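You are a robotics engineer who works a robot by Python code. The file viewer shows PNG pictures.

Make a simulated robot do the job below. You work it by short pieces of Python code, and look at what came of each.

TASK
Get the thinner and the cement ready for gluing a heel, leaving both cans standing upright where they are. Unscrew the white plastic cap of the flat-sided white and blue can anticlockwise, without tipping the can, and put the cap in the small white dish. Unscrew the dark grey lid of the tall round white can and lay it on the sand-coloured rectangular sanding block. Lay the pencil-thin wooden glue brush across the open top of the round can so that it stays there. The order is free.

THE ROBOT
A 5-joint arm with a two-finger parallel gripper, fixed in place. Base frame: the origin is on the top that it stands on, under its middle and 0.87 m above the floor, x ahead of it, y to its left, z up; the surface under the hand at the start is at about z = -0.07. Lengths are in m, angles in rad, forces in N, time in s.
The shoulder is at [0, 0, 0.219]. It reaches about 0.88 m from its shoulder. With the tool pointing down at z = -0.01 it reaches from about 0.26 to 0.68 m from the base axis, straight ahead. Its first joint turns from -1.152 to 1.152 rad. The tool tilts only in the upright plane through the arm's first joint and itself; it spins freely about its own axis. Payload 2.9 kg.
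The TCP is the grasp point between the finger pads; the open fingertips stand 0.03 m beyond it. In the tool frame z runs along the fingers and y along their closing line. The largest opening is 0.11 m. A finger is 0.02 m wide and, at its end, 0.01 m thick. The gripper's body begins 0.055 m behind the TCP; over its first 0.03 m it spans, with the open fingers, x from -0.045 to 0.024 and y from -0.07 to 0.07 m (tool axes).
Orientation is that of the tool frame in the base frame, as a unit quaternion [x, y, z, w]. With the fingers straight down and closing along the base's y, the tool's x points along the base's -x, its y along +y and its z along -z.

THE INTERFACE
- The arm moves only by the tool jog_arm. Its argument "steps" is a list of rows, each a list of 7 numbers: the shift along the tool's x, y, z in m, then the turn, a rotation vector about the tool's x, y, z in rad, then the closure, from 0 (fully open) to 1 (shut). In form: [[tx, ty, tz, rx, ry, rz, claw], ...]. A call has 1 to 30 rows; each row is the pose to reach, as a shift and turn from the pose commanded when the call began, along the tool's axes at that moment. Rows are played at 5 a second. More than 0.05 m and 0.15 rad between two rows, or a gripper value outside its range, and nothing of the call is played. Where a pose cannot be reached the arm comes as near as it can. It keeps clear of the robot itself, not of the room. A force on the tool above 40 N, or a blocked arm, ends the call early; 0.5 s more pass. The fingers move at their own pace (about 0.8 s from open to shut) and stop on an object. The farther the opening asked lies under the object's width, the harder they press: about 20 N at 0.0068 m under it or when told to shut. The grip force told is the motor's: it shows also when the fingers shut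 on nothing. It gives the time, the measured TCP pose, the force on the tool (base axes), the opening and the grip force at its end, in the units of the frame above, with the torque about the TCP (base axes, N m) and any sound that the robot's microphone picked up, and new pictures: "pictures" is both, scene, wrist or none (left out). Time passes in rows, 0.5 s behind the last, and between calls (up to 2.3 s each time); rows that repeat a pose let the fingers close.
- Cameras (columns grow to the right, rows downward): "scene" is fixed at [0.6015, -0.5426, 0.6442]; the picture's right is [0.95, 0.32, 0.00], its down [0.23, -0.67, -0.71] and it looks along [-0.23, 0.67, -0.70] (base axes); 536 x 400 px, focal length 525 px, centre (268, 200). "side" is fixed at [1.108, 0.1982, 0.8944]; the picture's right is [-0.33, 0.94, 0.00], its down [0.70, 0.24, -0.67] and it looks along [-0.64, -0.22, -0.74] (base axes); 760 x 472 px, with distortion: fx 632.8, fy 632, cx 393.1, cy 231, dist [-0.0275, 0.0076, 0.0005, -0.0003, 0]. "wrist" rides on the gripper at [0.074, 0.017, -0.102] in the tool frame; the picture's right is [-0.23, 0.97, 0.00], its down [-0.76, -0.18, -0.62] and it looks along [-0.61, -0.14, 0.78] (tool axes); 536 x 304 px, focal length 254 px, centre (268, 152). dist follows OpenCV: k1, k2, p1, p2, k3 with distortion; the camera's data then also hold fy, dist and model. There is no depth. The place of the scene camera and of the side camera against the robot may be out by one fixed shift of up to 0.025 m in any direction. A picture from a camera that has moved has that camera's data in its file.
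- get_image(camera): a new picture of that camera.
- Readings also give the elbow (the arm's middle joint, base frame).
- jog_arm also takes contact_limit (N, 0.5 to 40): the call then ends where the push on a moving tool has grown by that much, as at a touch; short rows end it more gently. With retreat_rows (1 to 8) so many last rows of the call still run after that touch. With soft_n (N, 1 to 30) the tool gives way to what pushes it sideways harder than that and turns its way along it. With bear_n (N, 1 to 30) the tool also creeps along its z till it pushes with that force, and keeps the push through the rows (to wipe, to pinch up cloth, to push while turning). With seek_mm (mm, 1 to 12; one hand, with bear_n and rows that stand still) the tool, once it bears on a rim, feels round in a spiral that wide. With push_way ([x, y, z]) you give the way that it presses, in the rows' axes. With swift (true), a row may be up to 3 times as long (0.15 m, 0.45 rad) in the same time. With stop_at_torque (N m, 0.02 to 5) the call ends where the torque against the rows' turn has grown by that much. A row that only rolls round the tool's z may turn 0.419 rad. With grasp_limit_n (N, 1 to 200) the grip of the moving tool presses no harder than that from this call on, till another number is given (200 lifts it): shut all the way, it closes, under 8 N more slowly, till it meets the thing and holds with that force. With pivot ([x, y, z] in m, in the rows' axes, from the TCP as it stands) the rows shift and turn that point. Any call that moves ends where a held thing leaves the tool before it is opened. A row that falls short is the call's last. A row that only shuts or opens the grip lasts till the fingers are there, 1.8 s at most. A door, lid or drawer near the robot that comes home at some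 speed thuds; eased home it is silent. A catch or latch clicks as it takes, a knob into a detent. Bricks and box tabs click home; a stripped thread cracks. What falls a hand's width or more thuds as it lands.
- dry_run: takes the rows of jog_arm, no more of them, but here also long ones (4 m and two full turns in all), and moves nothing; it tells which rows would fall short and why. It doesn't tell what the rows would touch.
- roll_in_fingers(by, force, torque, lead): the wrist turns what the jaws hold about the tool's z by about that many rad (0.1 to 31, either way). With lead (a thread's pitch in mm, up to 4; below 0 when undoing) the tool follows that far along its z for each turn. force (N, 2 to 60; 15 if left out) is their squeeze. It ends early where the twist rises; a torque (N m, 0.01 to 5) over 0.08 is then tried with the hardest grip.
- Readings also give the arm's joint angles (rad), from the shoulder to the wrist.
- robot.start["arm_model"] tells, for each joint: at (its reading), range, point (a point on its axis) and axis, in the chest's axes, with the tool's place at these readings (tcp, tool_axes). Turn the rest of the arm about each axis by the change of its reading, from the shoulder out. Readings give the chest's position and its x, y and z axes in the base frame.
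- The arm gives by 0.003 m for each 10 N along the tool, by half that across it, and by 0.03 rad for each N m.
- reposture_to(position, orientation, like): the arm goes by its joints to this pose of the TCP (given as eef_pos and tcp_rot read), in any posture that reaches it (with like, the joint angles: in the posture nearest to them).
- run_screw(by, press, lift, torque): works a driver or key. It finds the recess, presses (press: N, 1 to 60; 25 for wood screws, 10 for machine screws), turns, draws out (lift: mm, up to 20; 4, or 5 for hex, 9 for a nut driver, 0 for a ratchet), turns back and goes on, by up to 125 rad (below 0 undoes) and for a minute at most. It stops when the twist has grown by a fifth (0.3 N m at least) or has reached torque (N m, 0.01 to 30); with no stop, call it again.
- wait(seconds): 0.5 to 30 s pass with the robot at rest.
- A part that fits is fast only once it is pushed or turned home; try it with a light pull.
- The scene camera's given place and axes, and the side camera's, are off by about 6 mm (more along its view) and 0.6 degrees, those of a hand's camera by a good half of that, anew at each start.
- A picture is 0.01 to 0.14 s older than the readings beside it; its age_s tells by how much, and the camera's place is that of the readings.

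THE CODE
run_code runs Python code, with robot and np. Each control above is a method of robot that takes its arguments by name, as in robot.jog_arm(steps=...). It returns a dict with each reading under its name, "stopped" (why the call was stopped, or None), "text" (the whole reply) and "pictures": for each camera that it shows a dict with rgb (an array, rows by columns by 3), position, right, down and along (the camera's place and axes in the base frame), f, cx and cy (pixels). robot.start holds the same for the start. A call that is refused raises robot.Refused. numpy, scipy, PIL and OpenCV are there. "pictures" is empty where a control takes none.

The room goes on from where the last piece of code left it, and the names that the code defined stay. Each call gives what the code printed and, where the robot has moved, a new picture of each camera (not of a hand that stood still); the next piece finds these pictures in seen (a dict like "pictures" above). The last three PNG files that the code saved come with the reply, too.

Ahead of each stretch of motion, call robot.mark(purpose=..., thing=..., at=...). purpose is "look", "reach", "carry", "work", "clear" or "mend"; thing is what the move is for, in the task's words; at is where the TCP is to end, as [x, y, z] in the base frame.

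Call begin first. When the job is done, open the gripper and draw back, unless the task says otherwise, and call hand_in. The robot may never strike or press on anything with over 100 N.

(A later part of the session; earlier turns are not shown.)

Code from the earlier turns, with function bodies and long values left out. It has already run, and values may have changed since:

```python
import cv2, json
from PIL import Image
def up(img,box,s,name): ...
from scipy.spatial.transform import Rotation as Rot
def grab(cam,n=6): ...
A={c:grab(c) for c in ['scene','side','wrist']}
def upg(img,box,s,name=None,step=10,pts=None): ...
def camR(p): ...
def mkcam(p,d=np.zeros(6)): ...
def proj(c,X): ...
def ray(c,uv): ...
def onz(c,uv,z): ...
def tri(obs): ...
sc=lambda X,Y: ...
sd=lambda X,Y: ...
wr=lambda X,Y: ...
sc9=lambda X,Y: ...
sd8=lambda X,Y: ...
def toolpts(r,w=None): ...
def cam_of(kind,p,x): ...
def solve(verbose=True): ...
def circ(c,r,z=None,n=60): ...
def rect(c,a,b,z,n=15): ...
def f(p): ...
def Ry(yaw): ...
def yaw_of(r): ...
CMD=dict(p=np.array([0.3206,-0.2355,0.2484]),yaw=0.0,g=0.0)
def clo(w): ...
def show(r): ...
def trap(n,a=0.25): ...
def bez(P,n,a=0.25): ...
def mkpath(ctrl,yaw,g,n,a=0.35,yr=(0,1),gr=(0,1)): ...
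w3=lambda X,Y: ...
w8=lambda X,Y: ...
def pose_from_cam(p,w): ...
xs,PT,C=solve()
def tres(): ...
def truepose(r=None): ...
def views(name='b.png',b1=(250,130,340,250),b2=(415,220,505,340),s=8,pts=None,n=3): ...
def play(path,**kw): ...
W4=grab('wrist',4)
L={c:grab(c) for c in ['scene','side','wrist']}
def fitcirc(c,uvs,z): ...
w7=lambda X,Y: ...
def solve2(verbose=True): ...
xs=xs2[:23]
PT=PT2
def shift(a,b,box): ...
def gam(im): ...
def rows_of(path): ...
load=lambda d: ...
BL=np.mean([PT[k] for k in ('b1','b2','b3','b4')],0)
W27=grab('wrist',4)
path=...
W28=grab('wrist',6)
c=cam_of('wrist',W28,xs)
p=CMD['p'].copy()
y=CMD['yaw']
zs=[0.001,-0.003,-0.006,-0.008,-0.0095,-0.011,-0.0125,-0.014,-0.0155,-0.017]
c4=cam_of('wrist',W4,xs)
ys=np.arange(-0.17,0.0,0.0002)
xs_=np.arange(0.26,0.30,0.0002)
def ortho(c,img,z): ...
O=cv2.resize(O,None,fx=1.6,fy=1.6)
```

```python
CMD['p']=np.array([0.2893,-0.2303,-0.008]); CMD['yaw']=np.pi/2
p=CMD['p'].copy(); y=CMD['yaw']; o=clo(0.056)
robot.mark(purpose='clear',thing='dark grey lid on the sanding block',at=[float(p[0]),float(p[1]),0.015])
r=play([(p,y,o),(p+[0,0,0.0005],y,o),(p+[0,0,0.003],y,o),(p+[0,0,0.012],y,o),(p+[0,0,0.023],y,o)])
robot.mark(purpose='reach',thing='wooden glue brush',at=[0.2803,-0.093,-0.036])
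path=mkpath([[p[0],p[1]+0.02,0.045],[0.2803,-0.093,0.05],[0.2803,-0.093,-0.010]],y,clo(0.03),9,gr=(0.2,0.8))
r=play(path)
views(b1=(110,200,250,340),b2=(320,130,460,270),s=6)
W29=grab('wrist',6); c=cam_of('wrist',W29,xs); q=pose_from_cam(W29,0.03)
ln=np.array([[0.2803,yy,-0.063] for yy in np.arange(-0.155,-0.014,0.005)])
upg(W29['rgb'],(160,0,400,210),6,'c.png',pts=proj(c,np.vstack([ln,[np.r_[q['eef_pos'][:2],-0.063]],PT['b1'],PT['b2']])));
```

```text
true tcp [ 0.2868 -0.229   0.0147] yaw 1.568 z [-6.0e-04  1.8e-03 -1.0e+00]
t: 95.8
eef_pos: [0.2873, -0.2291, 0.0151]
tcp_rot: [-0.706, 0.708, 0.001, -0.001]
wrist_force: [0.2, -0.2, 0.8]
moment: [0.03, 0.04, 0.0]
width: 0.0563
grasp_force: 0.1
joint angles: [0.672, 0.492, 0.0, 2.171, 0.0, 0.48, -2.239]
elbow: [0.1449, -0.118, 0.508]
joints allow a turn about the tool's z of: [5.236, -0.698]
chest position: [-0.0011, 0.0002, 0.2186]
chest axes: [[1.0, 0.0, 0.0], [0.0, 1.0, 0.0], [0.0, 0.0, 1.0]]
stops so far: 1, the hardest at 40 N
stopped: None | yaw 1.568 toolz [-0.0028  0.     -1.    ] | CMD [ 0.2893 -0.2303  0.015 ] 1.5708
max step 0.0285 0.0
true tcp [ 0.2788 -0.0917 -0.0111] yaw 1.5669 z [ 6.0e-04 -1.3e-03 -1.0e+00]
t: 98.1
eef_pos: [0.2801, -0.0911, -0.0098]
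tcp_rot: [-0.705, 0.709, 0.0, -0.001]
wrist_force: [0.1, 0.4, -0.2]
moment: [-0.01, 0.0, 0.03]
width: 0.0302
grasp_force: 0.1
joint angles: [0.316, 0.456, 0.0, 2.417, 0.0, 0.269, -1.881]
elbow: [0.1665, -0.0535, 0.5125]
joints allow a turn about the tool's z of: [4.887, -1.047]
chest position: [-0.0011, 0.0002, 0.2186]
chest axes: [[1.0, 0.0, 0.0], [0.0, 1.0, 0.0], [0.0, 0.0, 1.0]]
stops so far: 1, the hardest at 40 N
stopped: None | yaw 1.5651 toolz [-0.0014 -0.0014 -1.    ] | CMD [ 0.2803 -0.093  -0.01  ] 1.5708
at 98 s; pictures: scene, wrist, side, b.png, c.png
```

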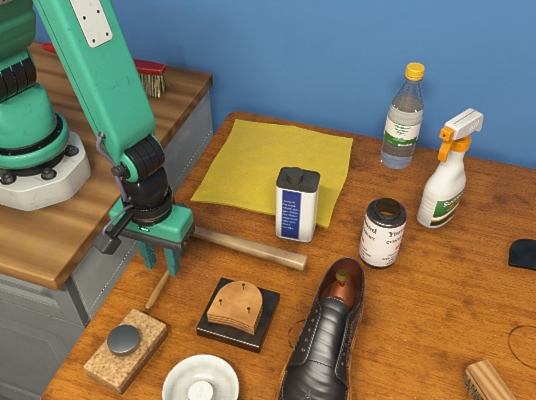

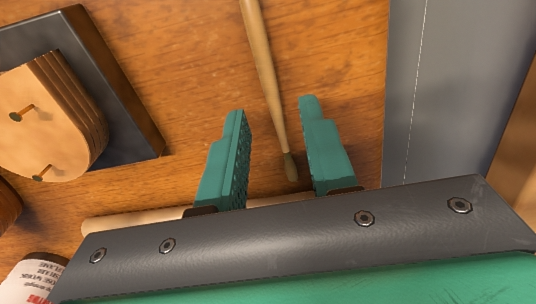

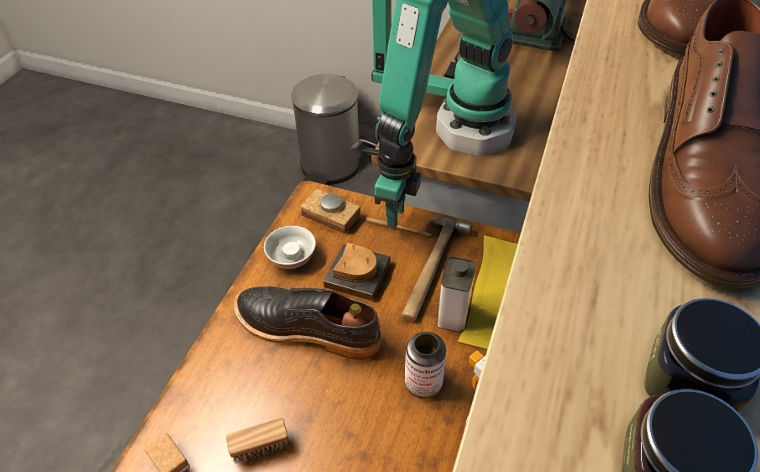

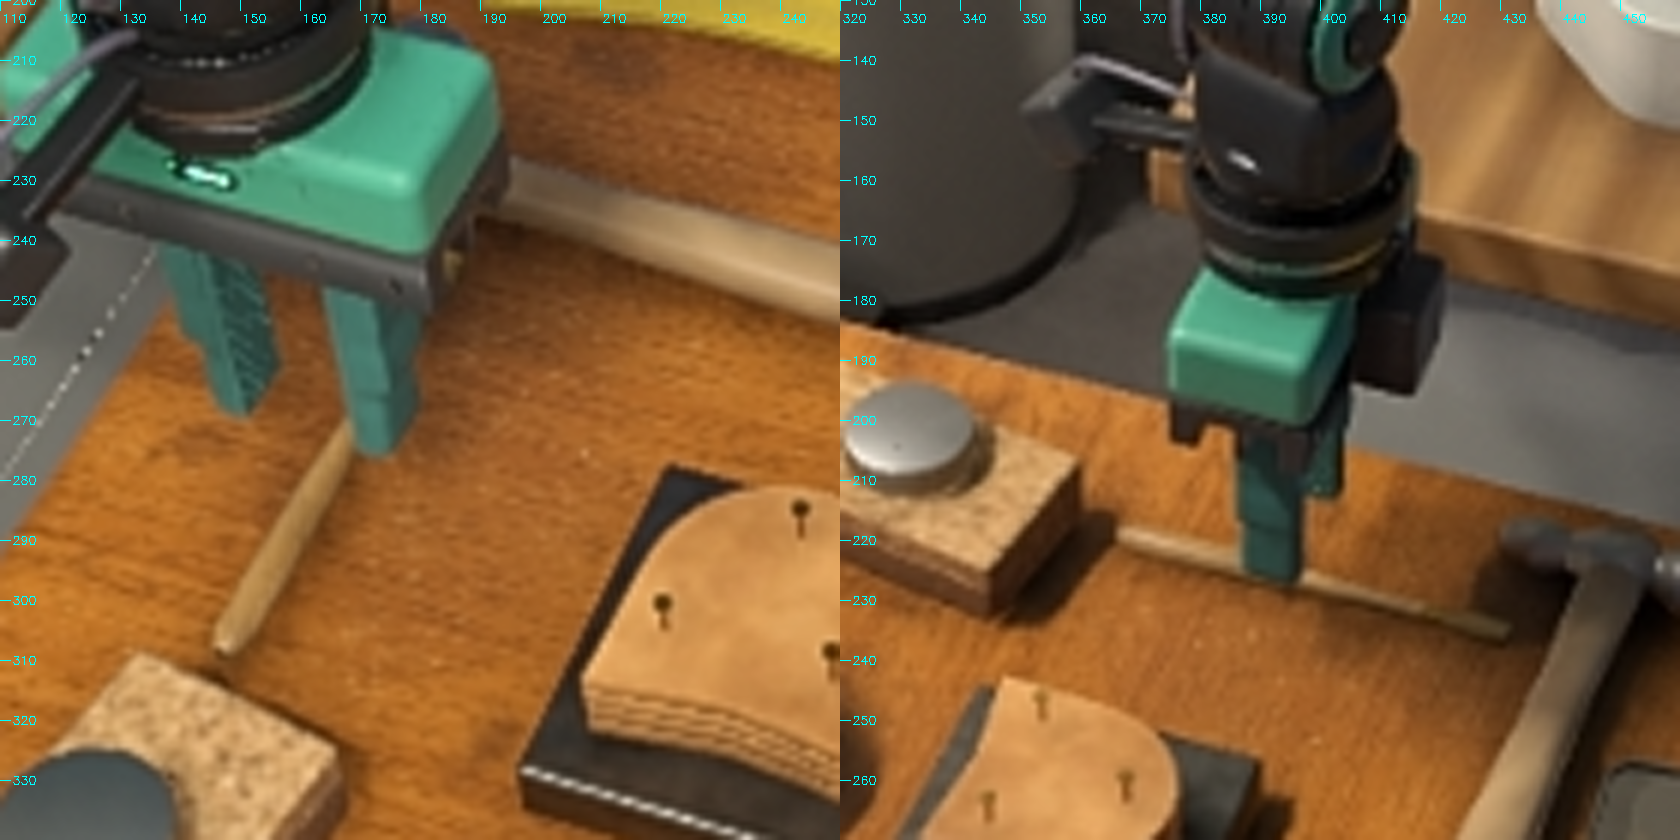

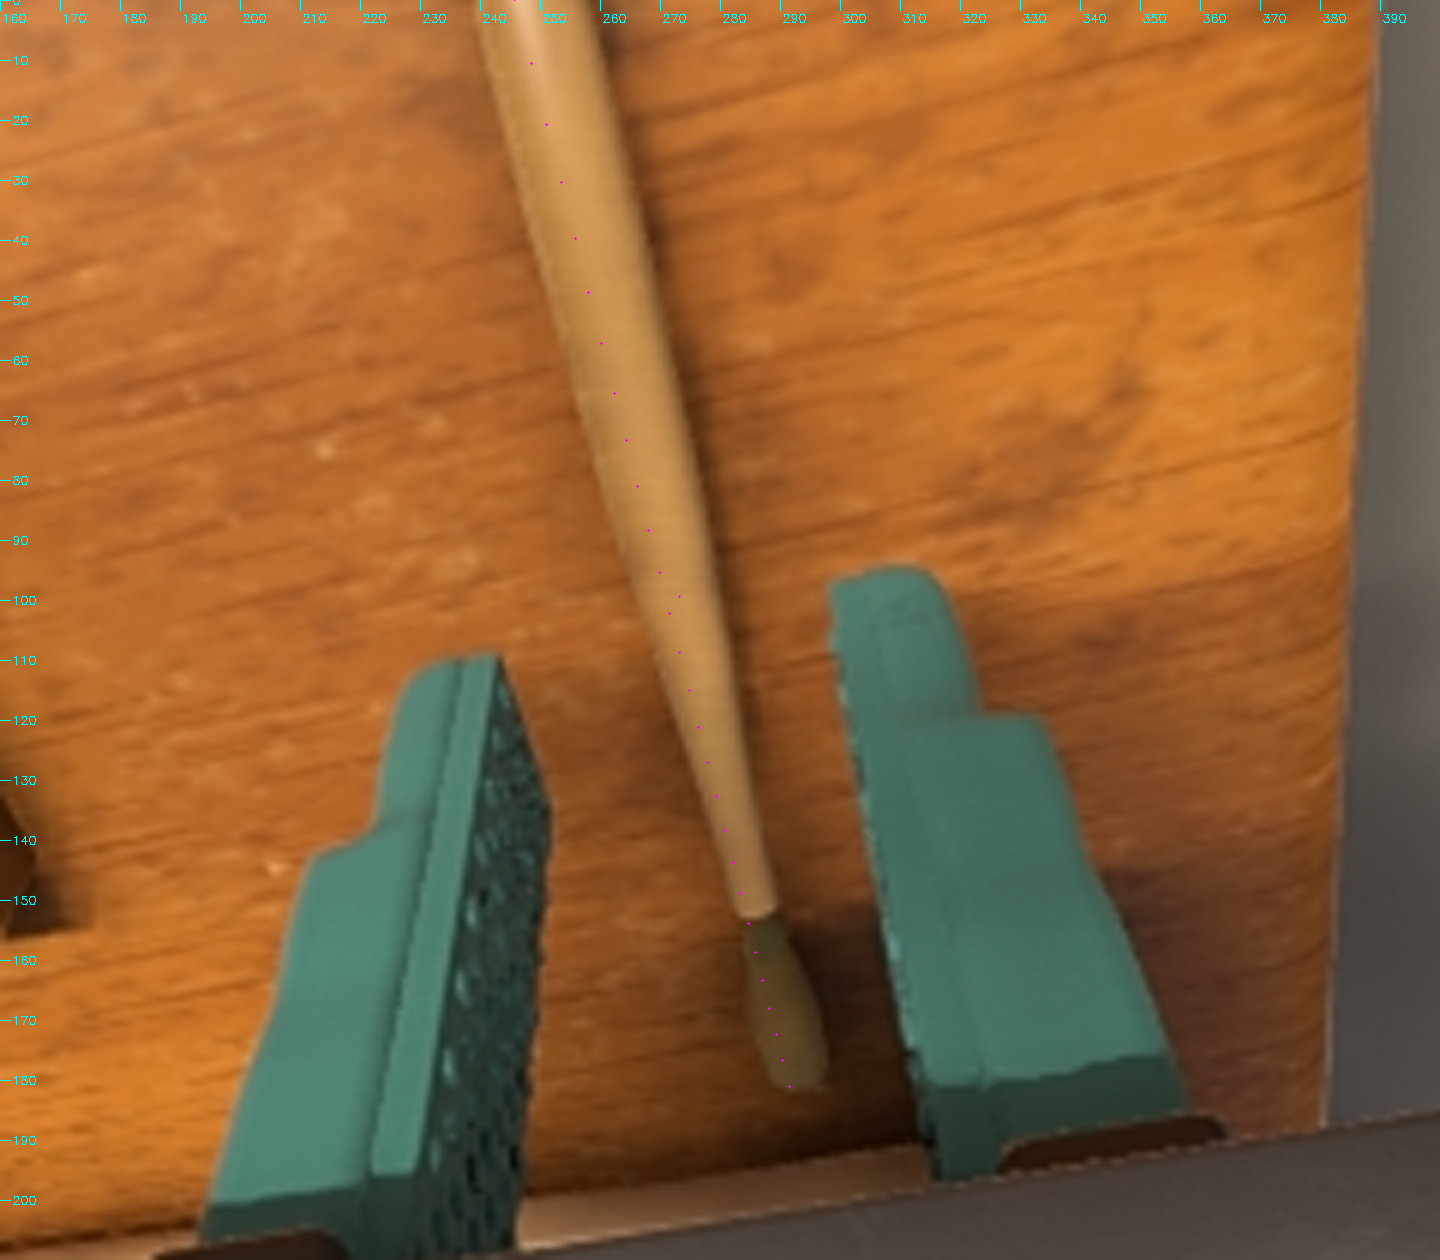

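```python
p=CMD['p'].copy(); y=CMD['yaw']; o=CMD['g']
zs=[-0.015,-0.020,-0.025,-0.029,-0.032,-0.034,-0.0353]
r=play([([p[0]+0.0003,p[1]-0.001,z],y,o+(clo(0.022)-o)*min(1,(i+1)/2)) for i,z in enumerate(zs)],contact_limit=2.5)
p=CMD['p'].copy(); y=CMD['yaw']
if r['stopped']: p=p+[0,0,0.001]
r=play([(p,y,1.0)]*2,grasp_limit_n=12)
views(b1=(130,240,200,320),b2=(360,180,440,260),s=11)
W30=grab('wrist',6); c=cam_of('wrist',W30,xs); q=pose_from_cam(W30,0.03)
upg(W30['rgb'],(160,0,400,210),6,'c.png',pts=proj(c,ln));
```

```text
true tcp [ 0.2799 -0.0926 -0.0344] yaw 1.5669 z [ 9.0e-04 -1.8e-03 -1.0e+00]
t: 99.8
eef_pos: [0.2808, -0.092, -0.0346]
tcp_rot: [-0.705, 0.709, 0.0, -0.001]
wrist_force: [0.1, 0.2, -0.7]
moment: [0.03, -0.03, -0.03]
width: 0.0223
grasp_force: 0.0
joint angles: [0.319, 0.545, 0.0, 2.403, 0.0, 0.194, -1.885]
elbow: [0.1901, -0.0631, 0.4959]
joints allow a turn about the tool's z of: [4.887, -1.047]
chest position: [-0.0011, 0.0002, 0.2186]
chest axes: [[1.0, 0.0, 0.0], [0.0, 1.0, 0.0], [0.0, 0.0, 1.0]]
stops so far: 1, the hardest at 40 N
stopped: None | yaw 1.5651 toolz [-0.0014 -0.0014 -1.    ] | CMD [ 0.2806 -0.094  -0.0353] 1.5708
true tcp [ 0.2798 -0.0918 -0.0345] yaw 1.5676 z [ 0.003  -0.0025 -1.    ]
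t: 100.9
eef_pos: [0.2799, -0.0933, -0.0346]
tcp_rot: [-0.706, 0.708, 0.0, 0.0]
wrist_force: [-0.5, 0.1, 0.2]
mean force: [-0.13, 0.11, 0.14]
moment: [0.02, -0.01, -0.02]
width: 0.0104
grasp_force: 11.4
joint angles: [0.319, 0.548, 0.0, 2.402, 0.0, 0.19, -1.885]
elbow: [0.1927, -0.0614, 0.4976]
joints allow a turn about the tool's z of: [4.887, -1.047]
chest position: [-0.0011, 0.0002, 0.2186]
chest axes: [[1.0, 0.0, 0.0], [0.0, 1.0, 0.0], [0.0, 0.0, 1.0]]
stops so far: 1, the hardest at 40 N
stopped: None | yaw 1.568 toolz [ 0.  0. -1.] | CMD [ 0.2806 -0.094  -0.0353] 1.5708
at 101 s; pictures: scene, wrist, side, b.png, c.png
```

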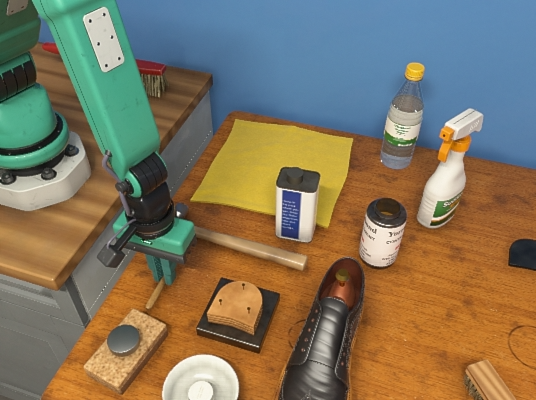

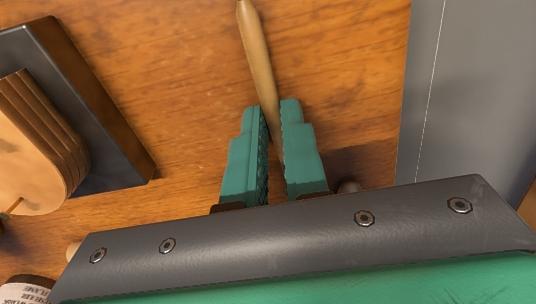

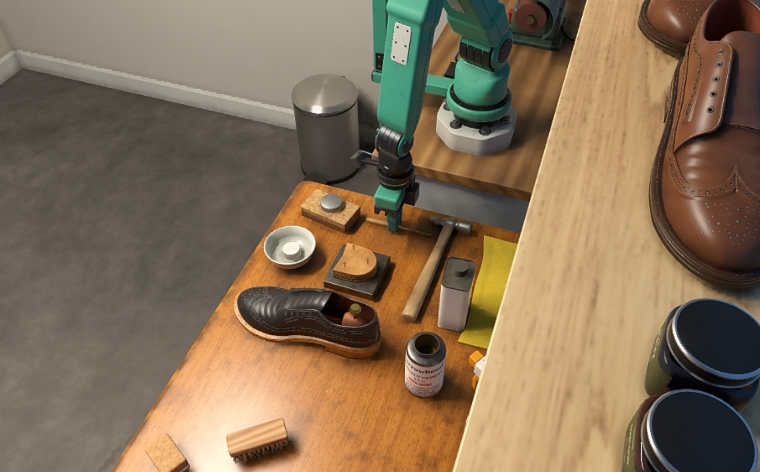

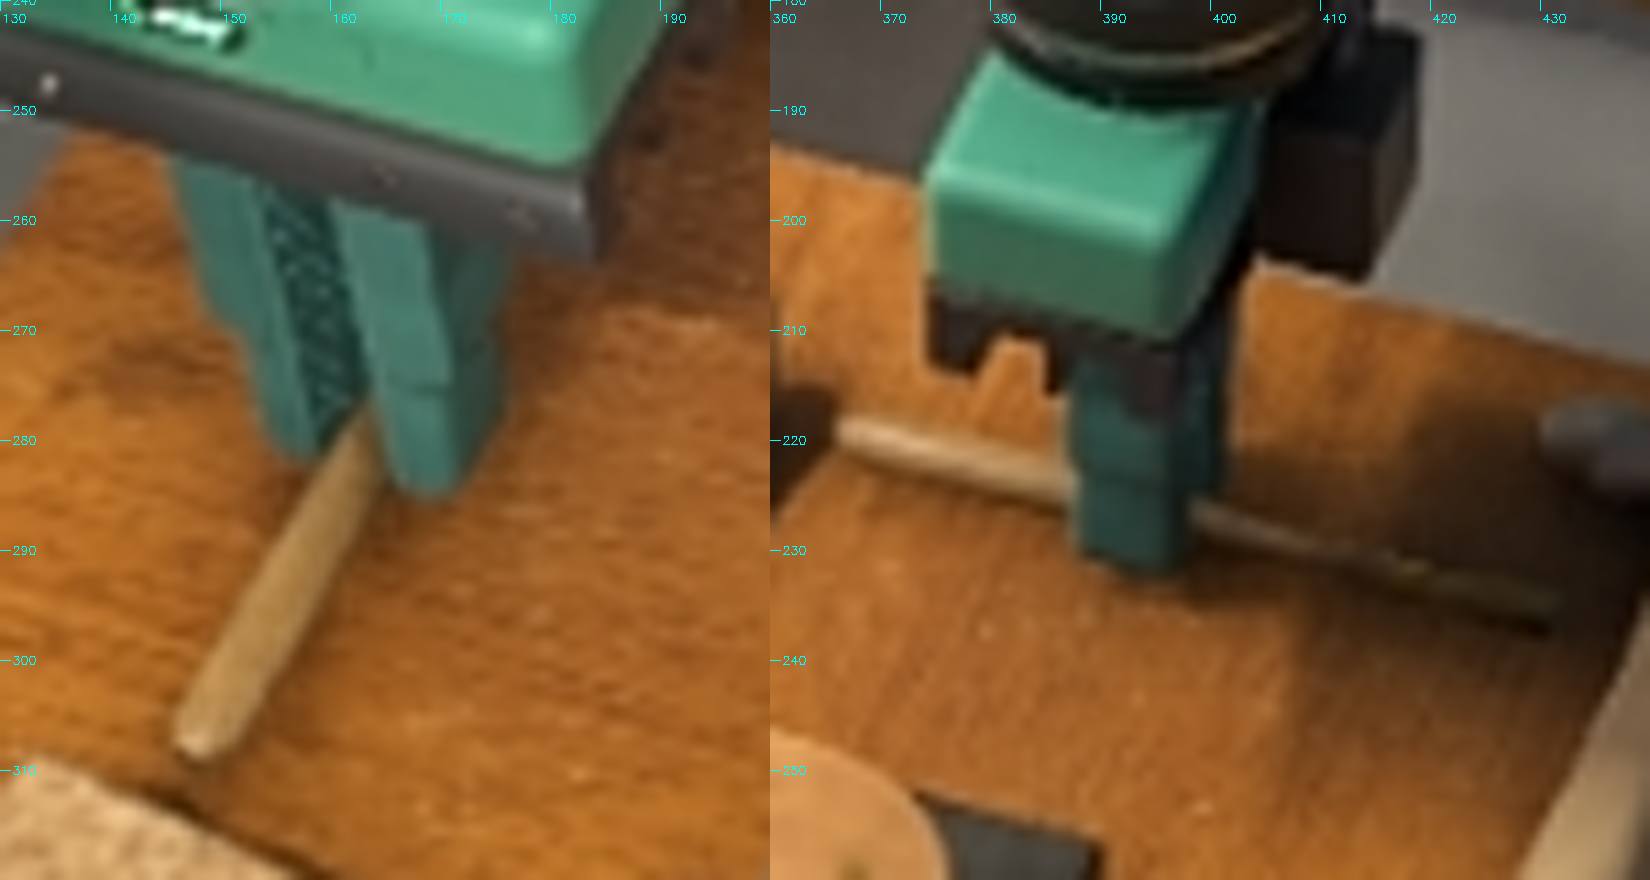

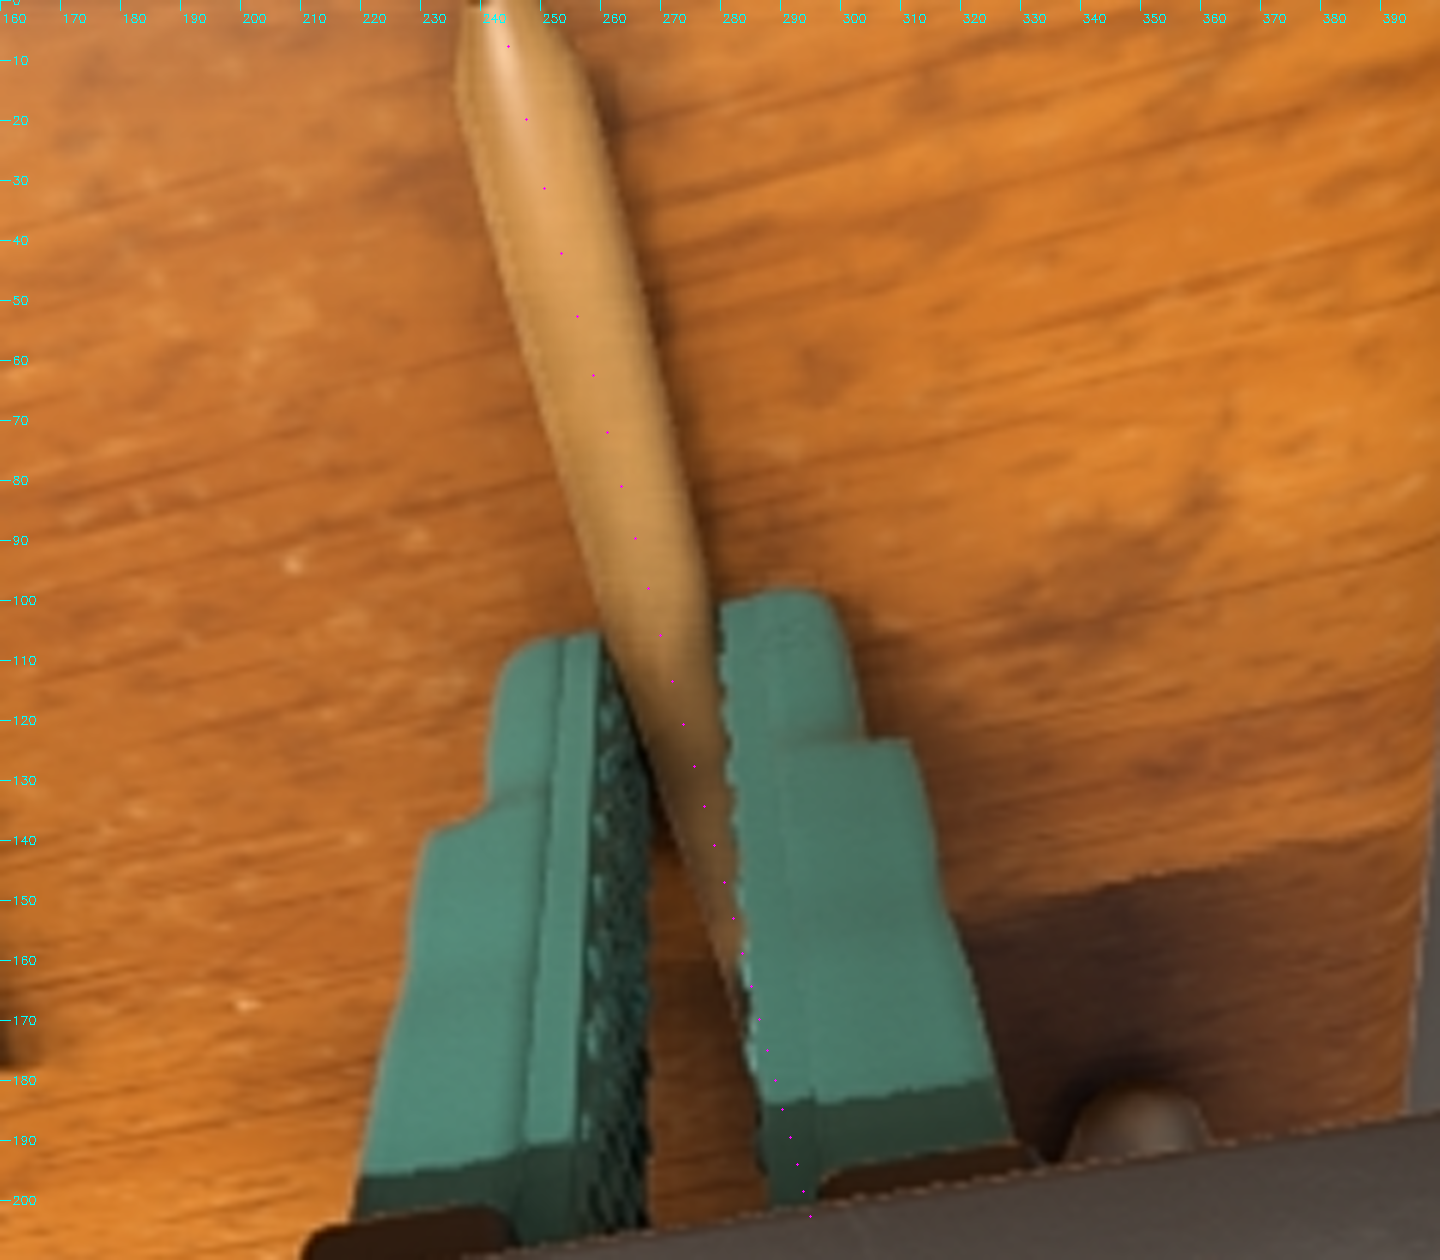

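```python
p=CMD['p'].copy(); y=CMD['yaw']; CAN=np.array([0.5990,0.0690])
robot.mark(purpose='carry',thing='wooden glue brush onto the open round can',at=[0.599,0.069,0.082])
path=mkpath([[p[0],p[1],0.06],[p[0]+0.03,p[1],0.18],[0.57,0.04,0.19],[CAN[0],CAN[1],0.15],[CAN[0],CAN[1],0.097]],y,1.0,19)
print(np.array([q[0] for q in path]).round(3))
print(robot.dry_run(steps=rows_of(path))['text'])
r=play(path)
V13=views(b1=(345,150,445,270),b2=(380,285,480,405),s=8,n=8,pts=circ(CAN,0.0195,0.049))
W31=grab('wrist',6); c=cam_of('wrist',W31,xs); q=pose_from_cam(W31,0.03)
upg(W31['rgb'],(180,0,370,170),7,'c.png',pts=proj(c,np.vstack([circ(q['eef_pos'],0.0195,0.049),circ(q['eef_pos'],0.031,0.033)])));
```

```text
max step 0.04 0.0
[[ 0.281 -0.094 -0.032]
 [ 0.281 -0.094 -0.023]
 [ 0.282 -0.094 -0.008]
 [ 0.285 -0.093  0.013]
 [ 0.293 -0.09   0.038]
 [ 0.308 -0.084  0.067]
 [ 0.332 -0.074  0.096]
 [ 0.362 -0.06   0.118]
 [ 0.394 -0.044  0.135]
 [ 0.429 -0.027  0.147]
 [ 0.464 -0.009  0.155]
 [ 0.499  0.009  0.158]
 [ 0.533  0.028  0.156]
 [ 0.561  0.044  0.149]
 [ 0.582  0.057  0.138]
 [ 0.594  0.065  0.123]
 [ 0.598  0.068  0.109]
 [ 0.599  0.069  0.1  ]
 [ 0.599  0.069  0.097]]
every row is in reach
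true tcp [0.5988 0.0682 0.0965] yaw 1.5657 z [ 0.     -0.0016 -1.    ]
t: 105.1
eef_pos: [0.6005, 0.0689, 0.0979]
tcp_rot: [-0.705, 0.709, 0.002, -0.001]
wrist_force: [0.2, -0.1, -0.7]
moment: [0.02, -0.03, 0.02]
width: 0.0104
grasp_force: 11.3
joint angles: [-0.113, 0.887, 0.0, 1.107, 0.0, 1.148, -1.45]
elbow: [0.2803, 0.0325, 0.4128]
joints allow a turn about the tool's z of: [4.363, -1.571]
chest position: [-0.0011, 0.0002, 0.2186]
chest axes: [[1.0, 0.0, 0.0], [0.0, 1.0, 0.0], [0.0, 0.0, 1.0]]
stops so far: 1, the hardest at 40 N
stopped: None | yaw 1.5651 toolz [-0.0042  0.0014 -1.    ] | CMD [0.599 0.069 0.097] 1.5708
at 105 s; pictures: scene, wrist, side, b.png, c.png
```

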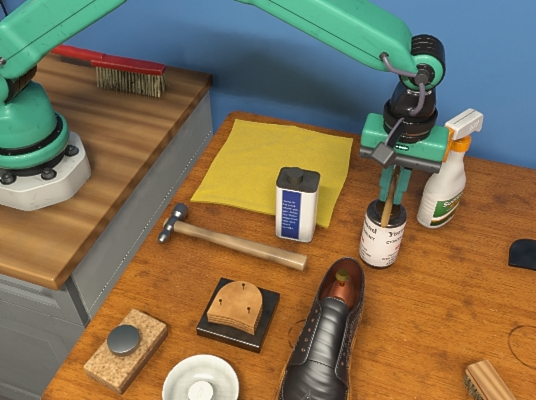

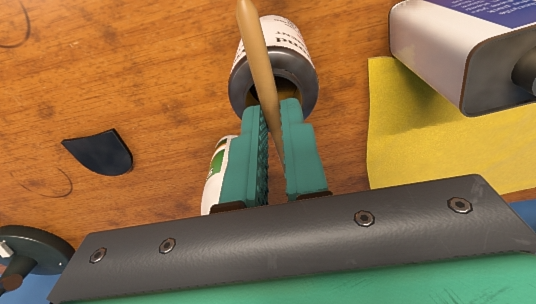

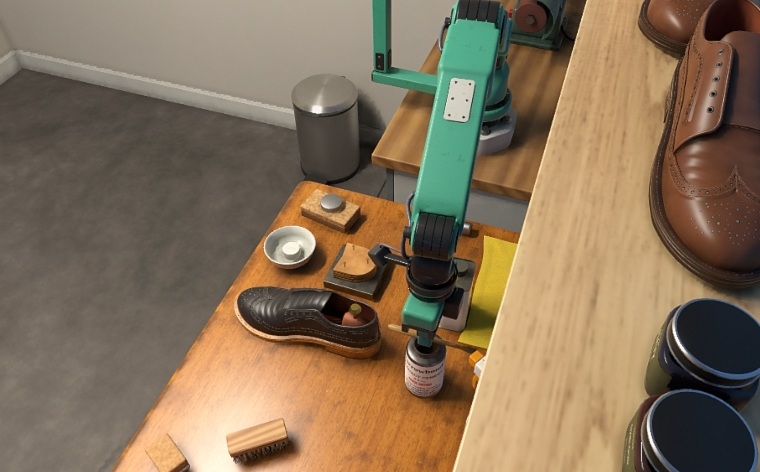

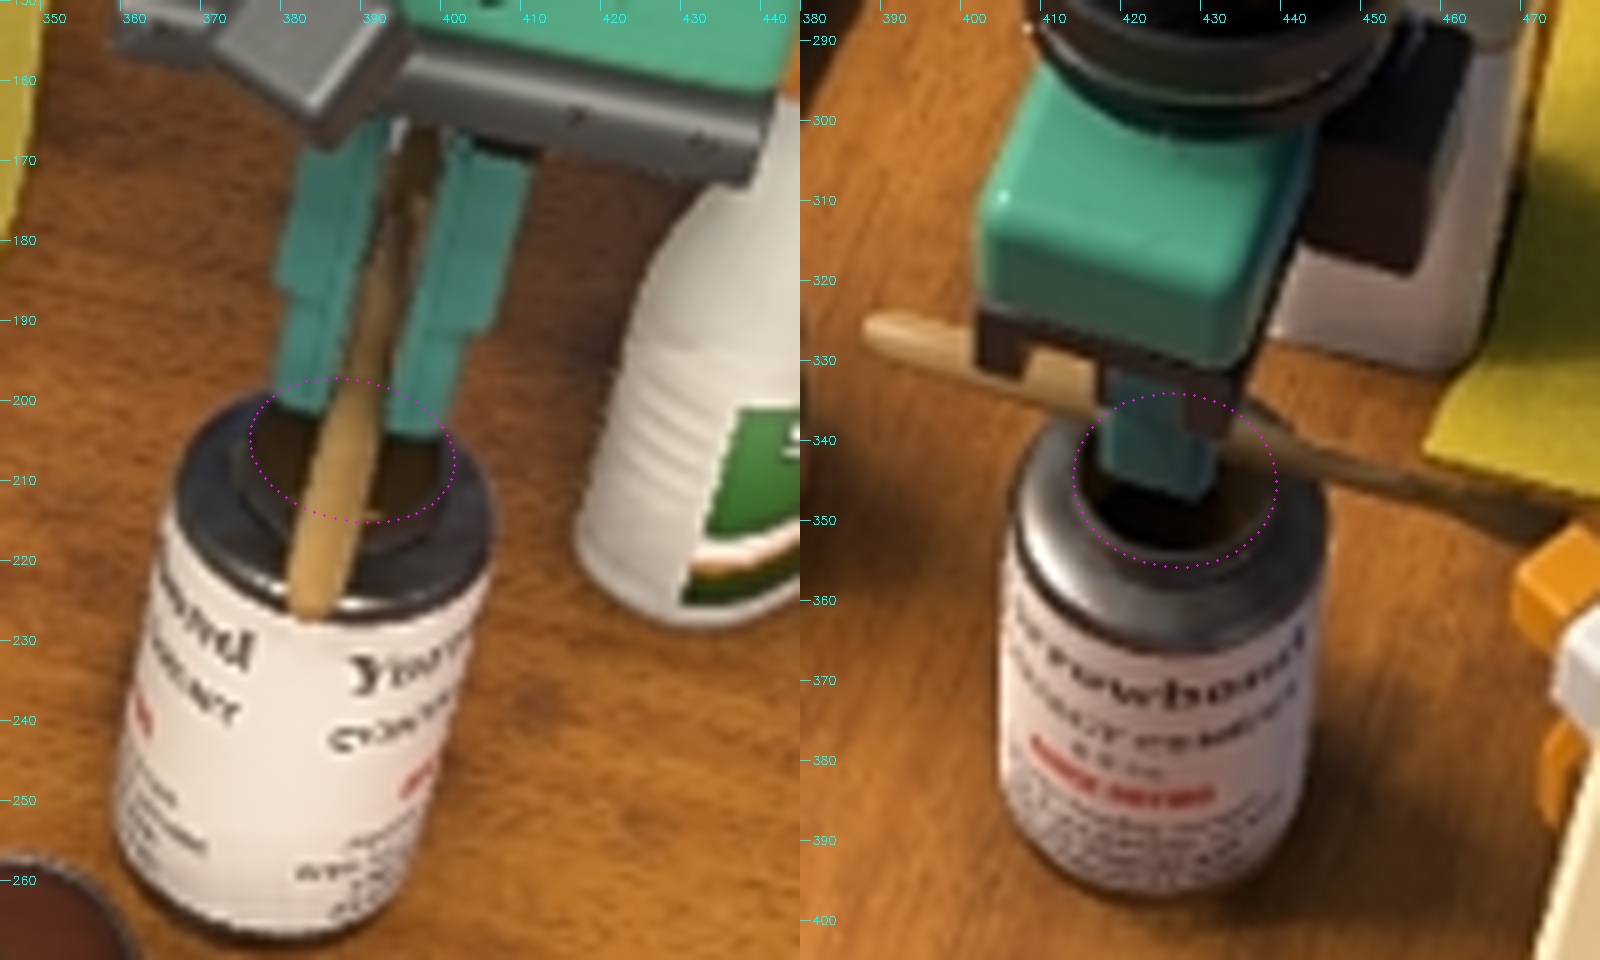

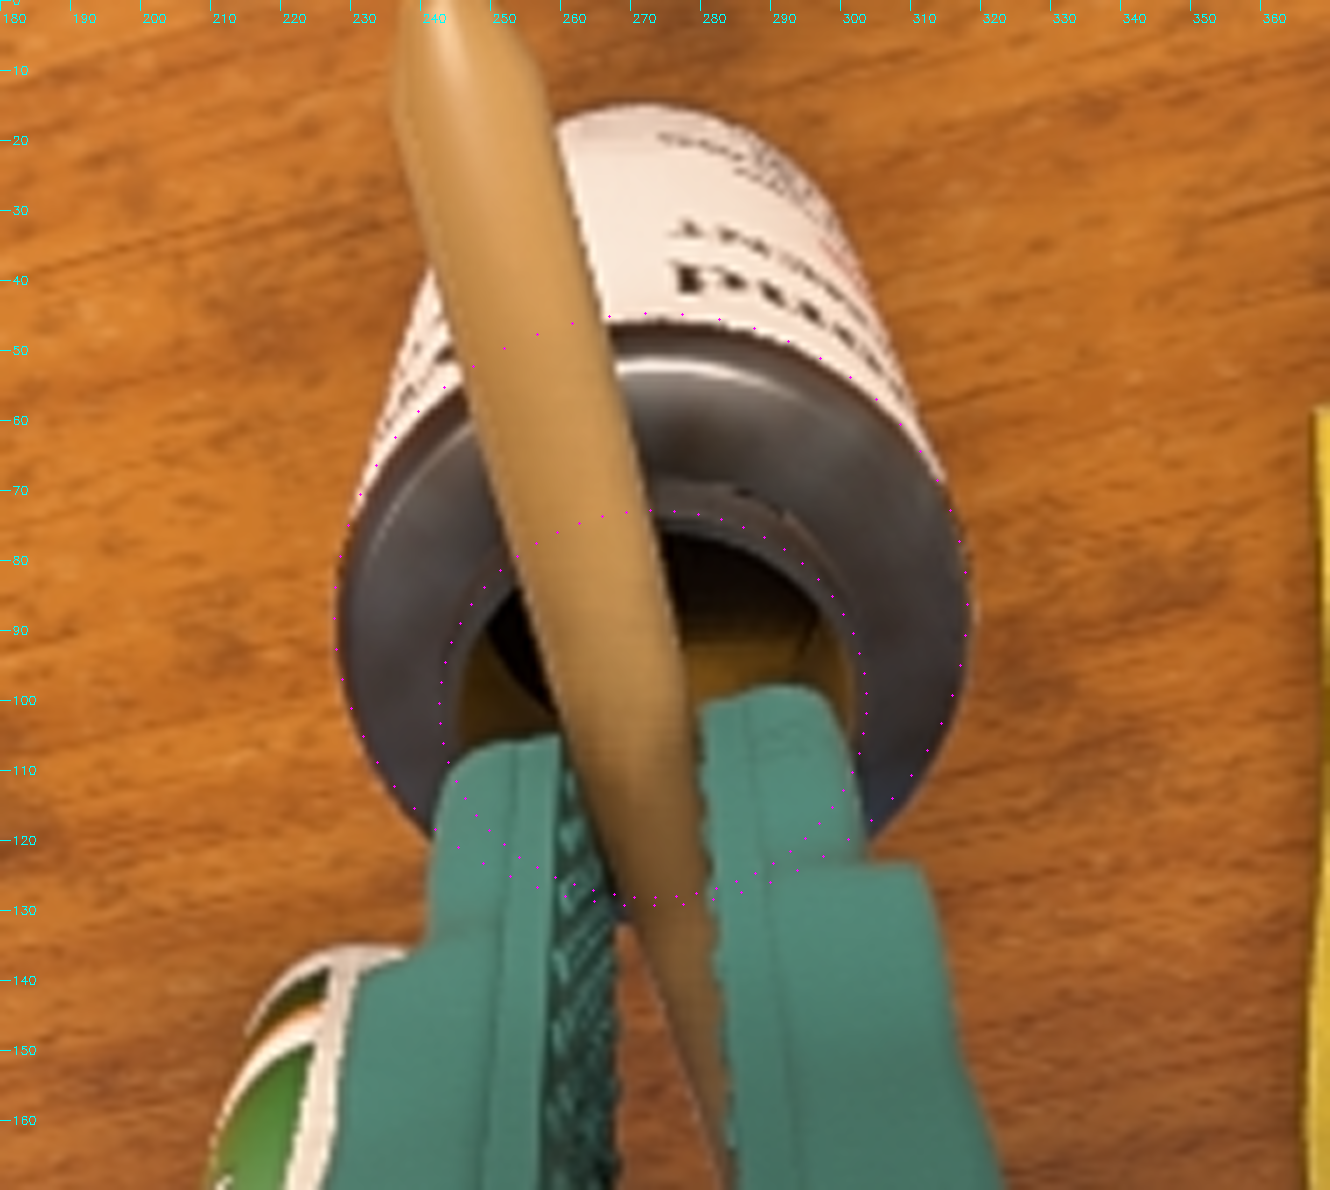

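```python
p=CMD['p'].copy(); y=CMD['yaw']
zs=[0.093,0.0895,0.087,0.0855,0.0845,0.0835,0.0825,0.0815,0.0805,0.0795,0.0785,0.0775]
r=play([([p[0],p[1]+0.0005,z],y,1.0) for z in zs],contact_limit=2.0)
V14=views(b1=(345,150,445,270),b2=(380,285,480,405),s=8,n=8)
W32=grab('wrist',6); c=cam_of('wrist',W32,xs); q=pose_from_cam(W32,0.03); Rq=Rot.from_quat(q['tcp_rot']).as_matrix()
upg(W32['rgb'],(180,0,370,170),7,'c.png',pts=proj(c,q['eef_pos']+np.vstack([circ([0,0,0.0325],0.0195),circ([0,0,0.0485],0.031)])@Rq.T));
```

```text
true tcp [0.5996 0.0701 0.0826] yaw 1.5658 z [-2.e-03 -8.e-04 -1.e+00]
t: 107.3
eef_pos: [0.5989, 0.0696, 0.0831]
tcp_rot: [-0.705, 0.709, 0.002, -0.001]
wrist_force: [-0.2, 0.5, 0.7]
moment: [0.0, 0.0, 0.02]
width: 0.0104
grasp_force: 11.2
joint angles: [-0.115, 0.906, 0.0, 1.114, 0.0, 1.124, -1.45]
elbow: [0.2835, 0.0337, 0.4091]
joints allow a turn about the tool's z of: [4.363, -1.571]
chest position: [-0.0011, 0.0002, 0.2186]
chest axes: [[1.0, 0.0, 0.0], [0.0, 1.0, 0.0], [0.0, 0.0, 1.0]]
stops so far: 1, the hardest at 40 N
stopped in row 8: the force on the tool changed by as much as was asked; the commanded pose now lies on the row's line, as far along as the tool got
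stopped: stopped in row 8: the force on the tool changed by as much as was asked; the commanded pose now lies on the row's line, as far along as the tool got | yaw 1.5651 toolz [-0.0042  0.0014 -1.    ] | CMD [0.5996 0.0701 0.0824] 1.5651
at 107 s; pictures: scene, wrist, side, b.png, c.png
```

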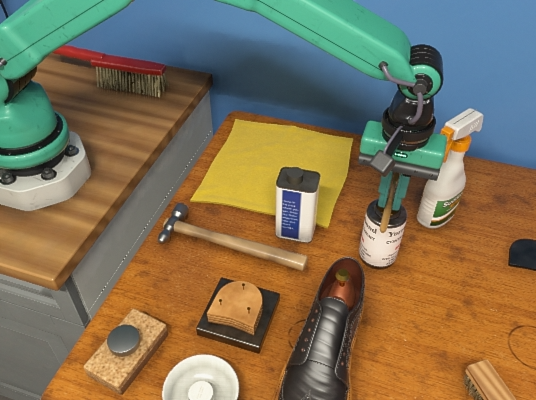

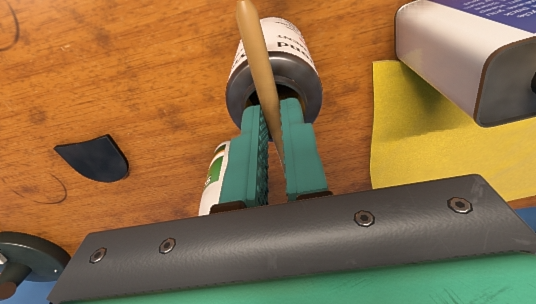

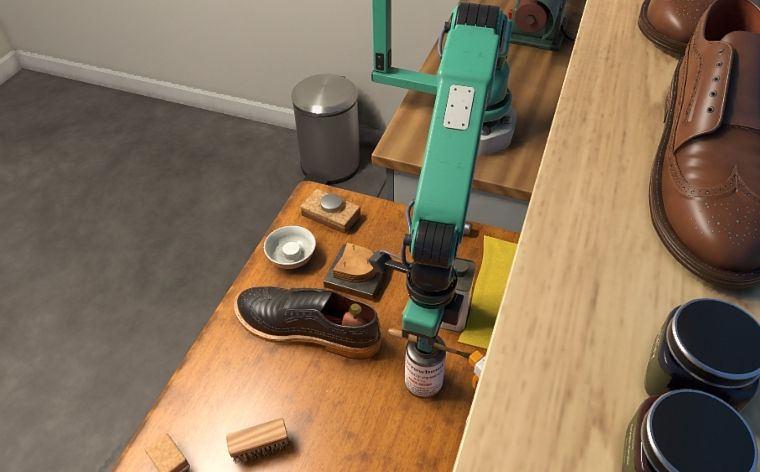

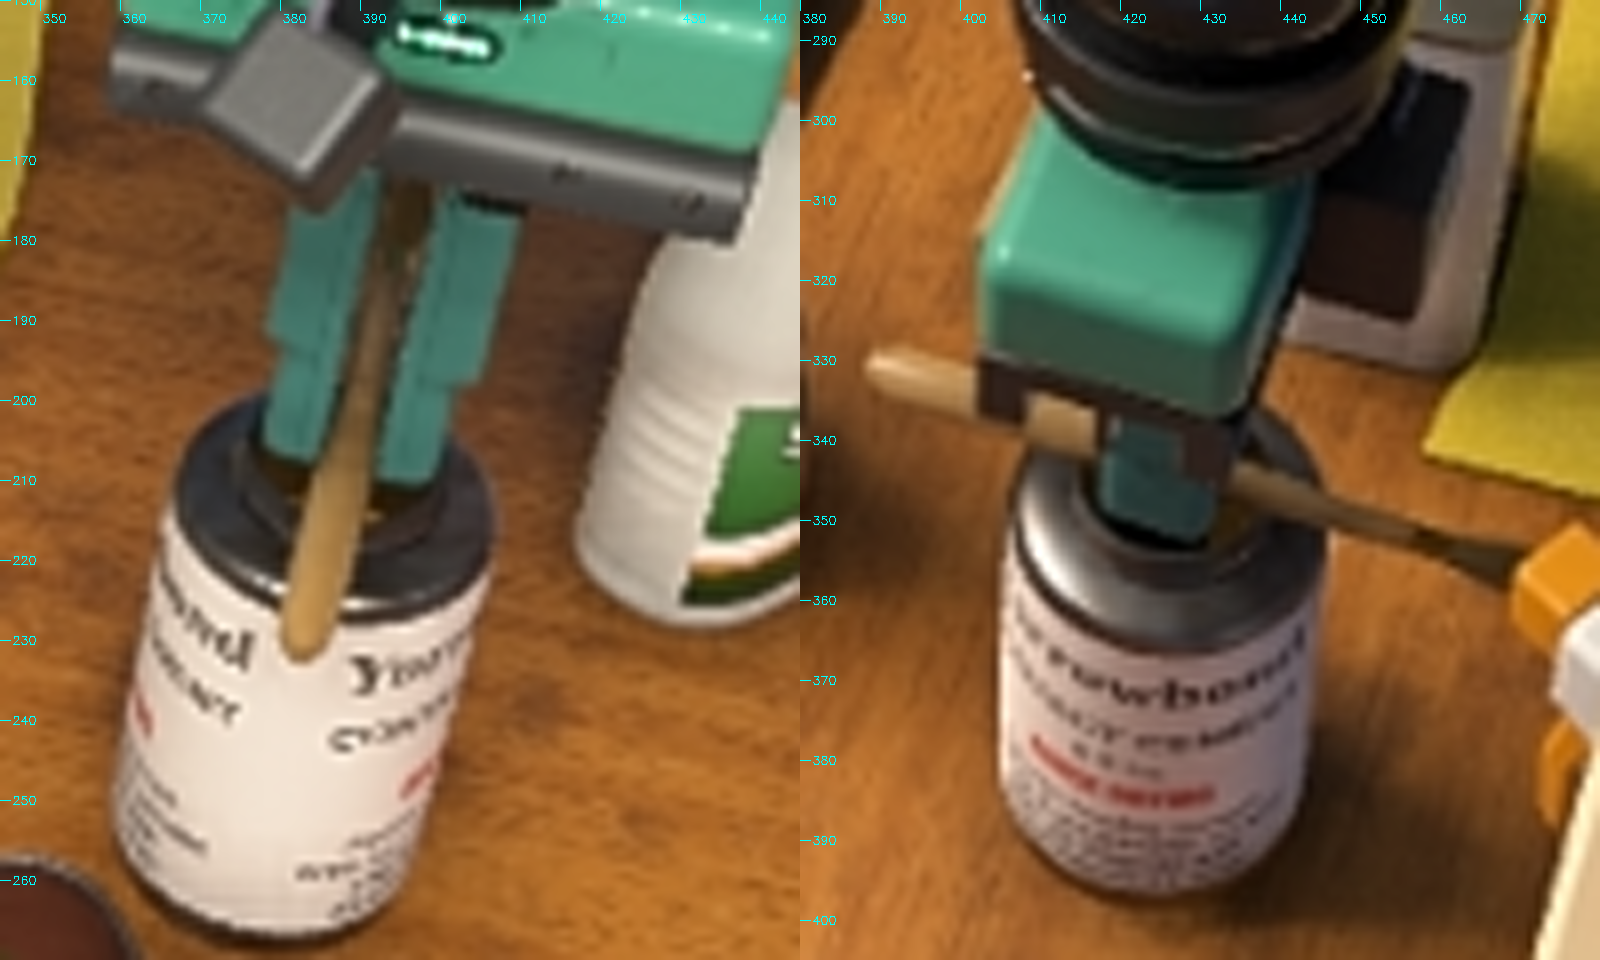

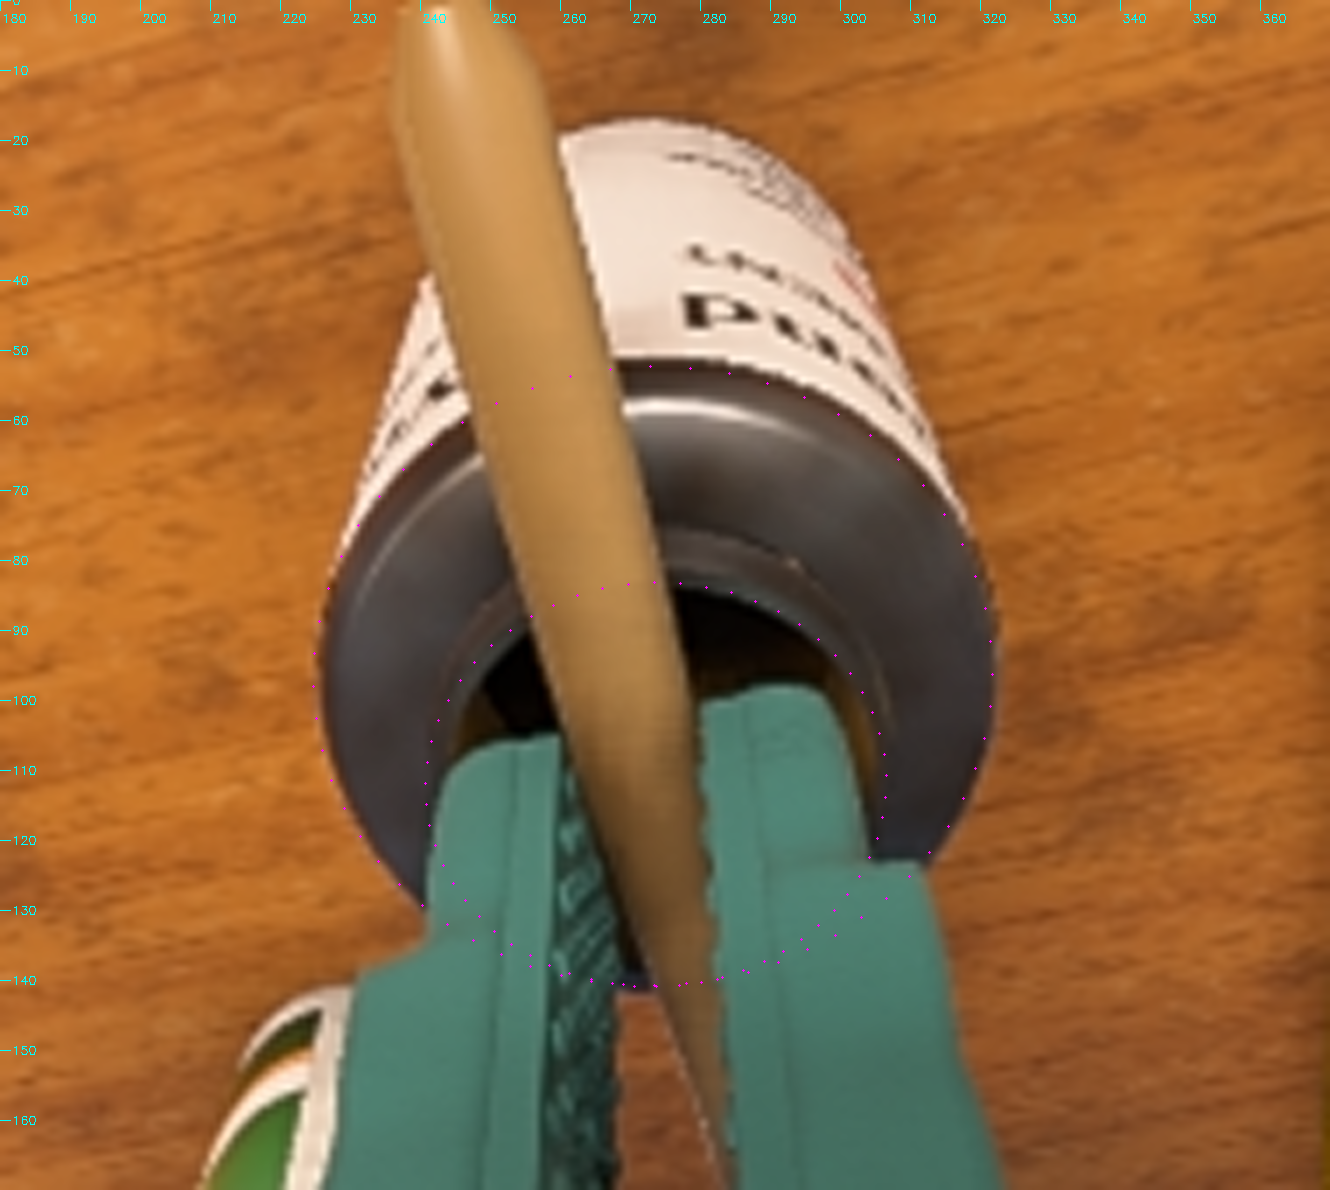

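```python
p=CMD['p'].copy(); y=CMD['yaw']
robot.mark(purpose='clear',thing='wooden glue brush on the round can',at=[0.56,0.02,0.20])
r=play([(p,y,clo(0.0135))]*2+[(p,y,clo(0.018))]*2)
V15=views(b1=(345,150,445,270),b2=(380,285,480,405),s=8,n=6)
W33=grab('wrist',6)
upg(W33['rgb'],(180,0,370,200),6,'c.png');
```

```text
true tcp [0.5994 0.0701 0.0825] yaw 1.5658 z [-2.3e-03 -8.0e-04 -1.0e+00]
t: 108.3
eef_pos: [0.5988, 0.0695, 0.0829]
tcp_rot: [-0.705, 0.709, 0.002, -0.001]
wrist_force: [0.8, -0.5, -0.4]
mean force: [0.03, 0.04, 0.03]
moment: [0.01, 0.0, -0.01]
width: 0.0181
grasp_force: 0.1
joint angles: [-0.115, 0.906, 0.0, 1.114, 0.0, 1.124, -1.45]
elbow: [0.2835, 0.0337, 0.4091]
joints allow a turn about the tool's z of: [4.363, -1.571]
chest position: [-0.0011, 0.0002, 0.2186]
chest axes: [[1.0, 0.0, 0.0], [0.0, 1.0, 0.0], [0.0, 0.0, 1.0]]
stops so far: 1, the hardest at 40 N
stopped: None | yaw 1.5651 toolz [-0.0042  0.0014 -1.    ] | CMD [0.5996 0.0701 0.0824] 1.5651
at 108 s; pictures: scene, wrist, side, b.png, c.png
```

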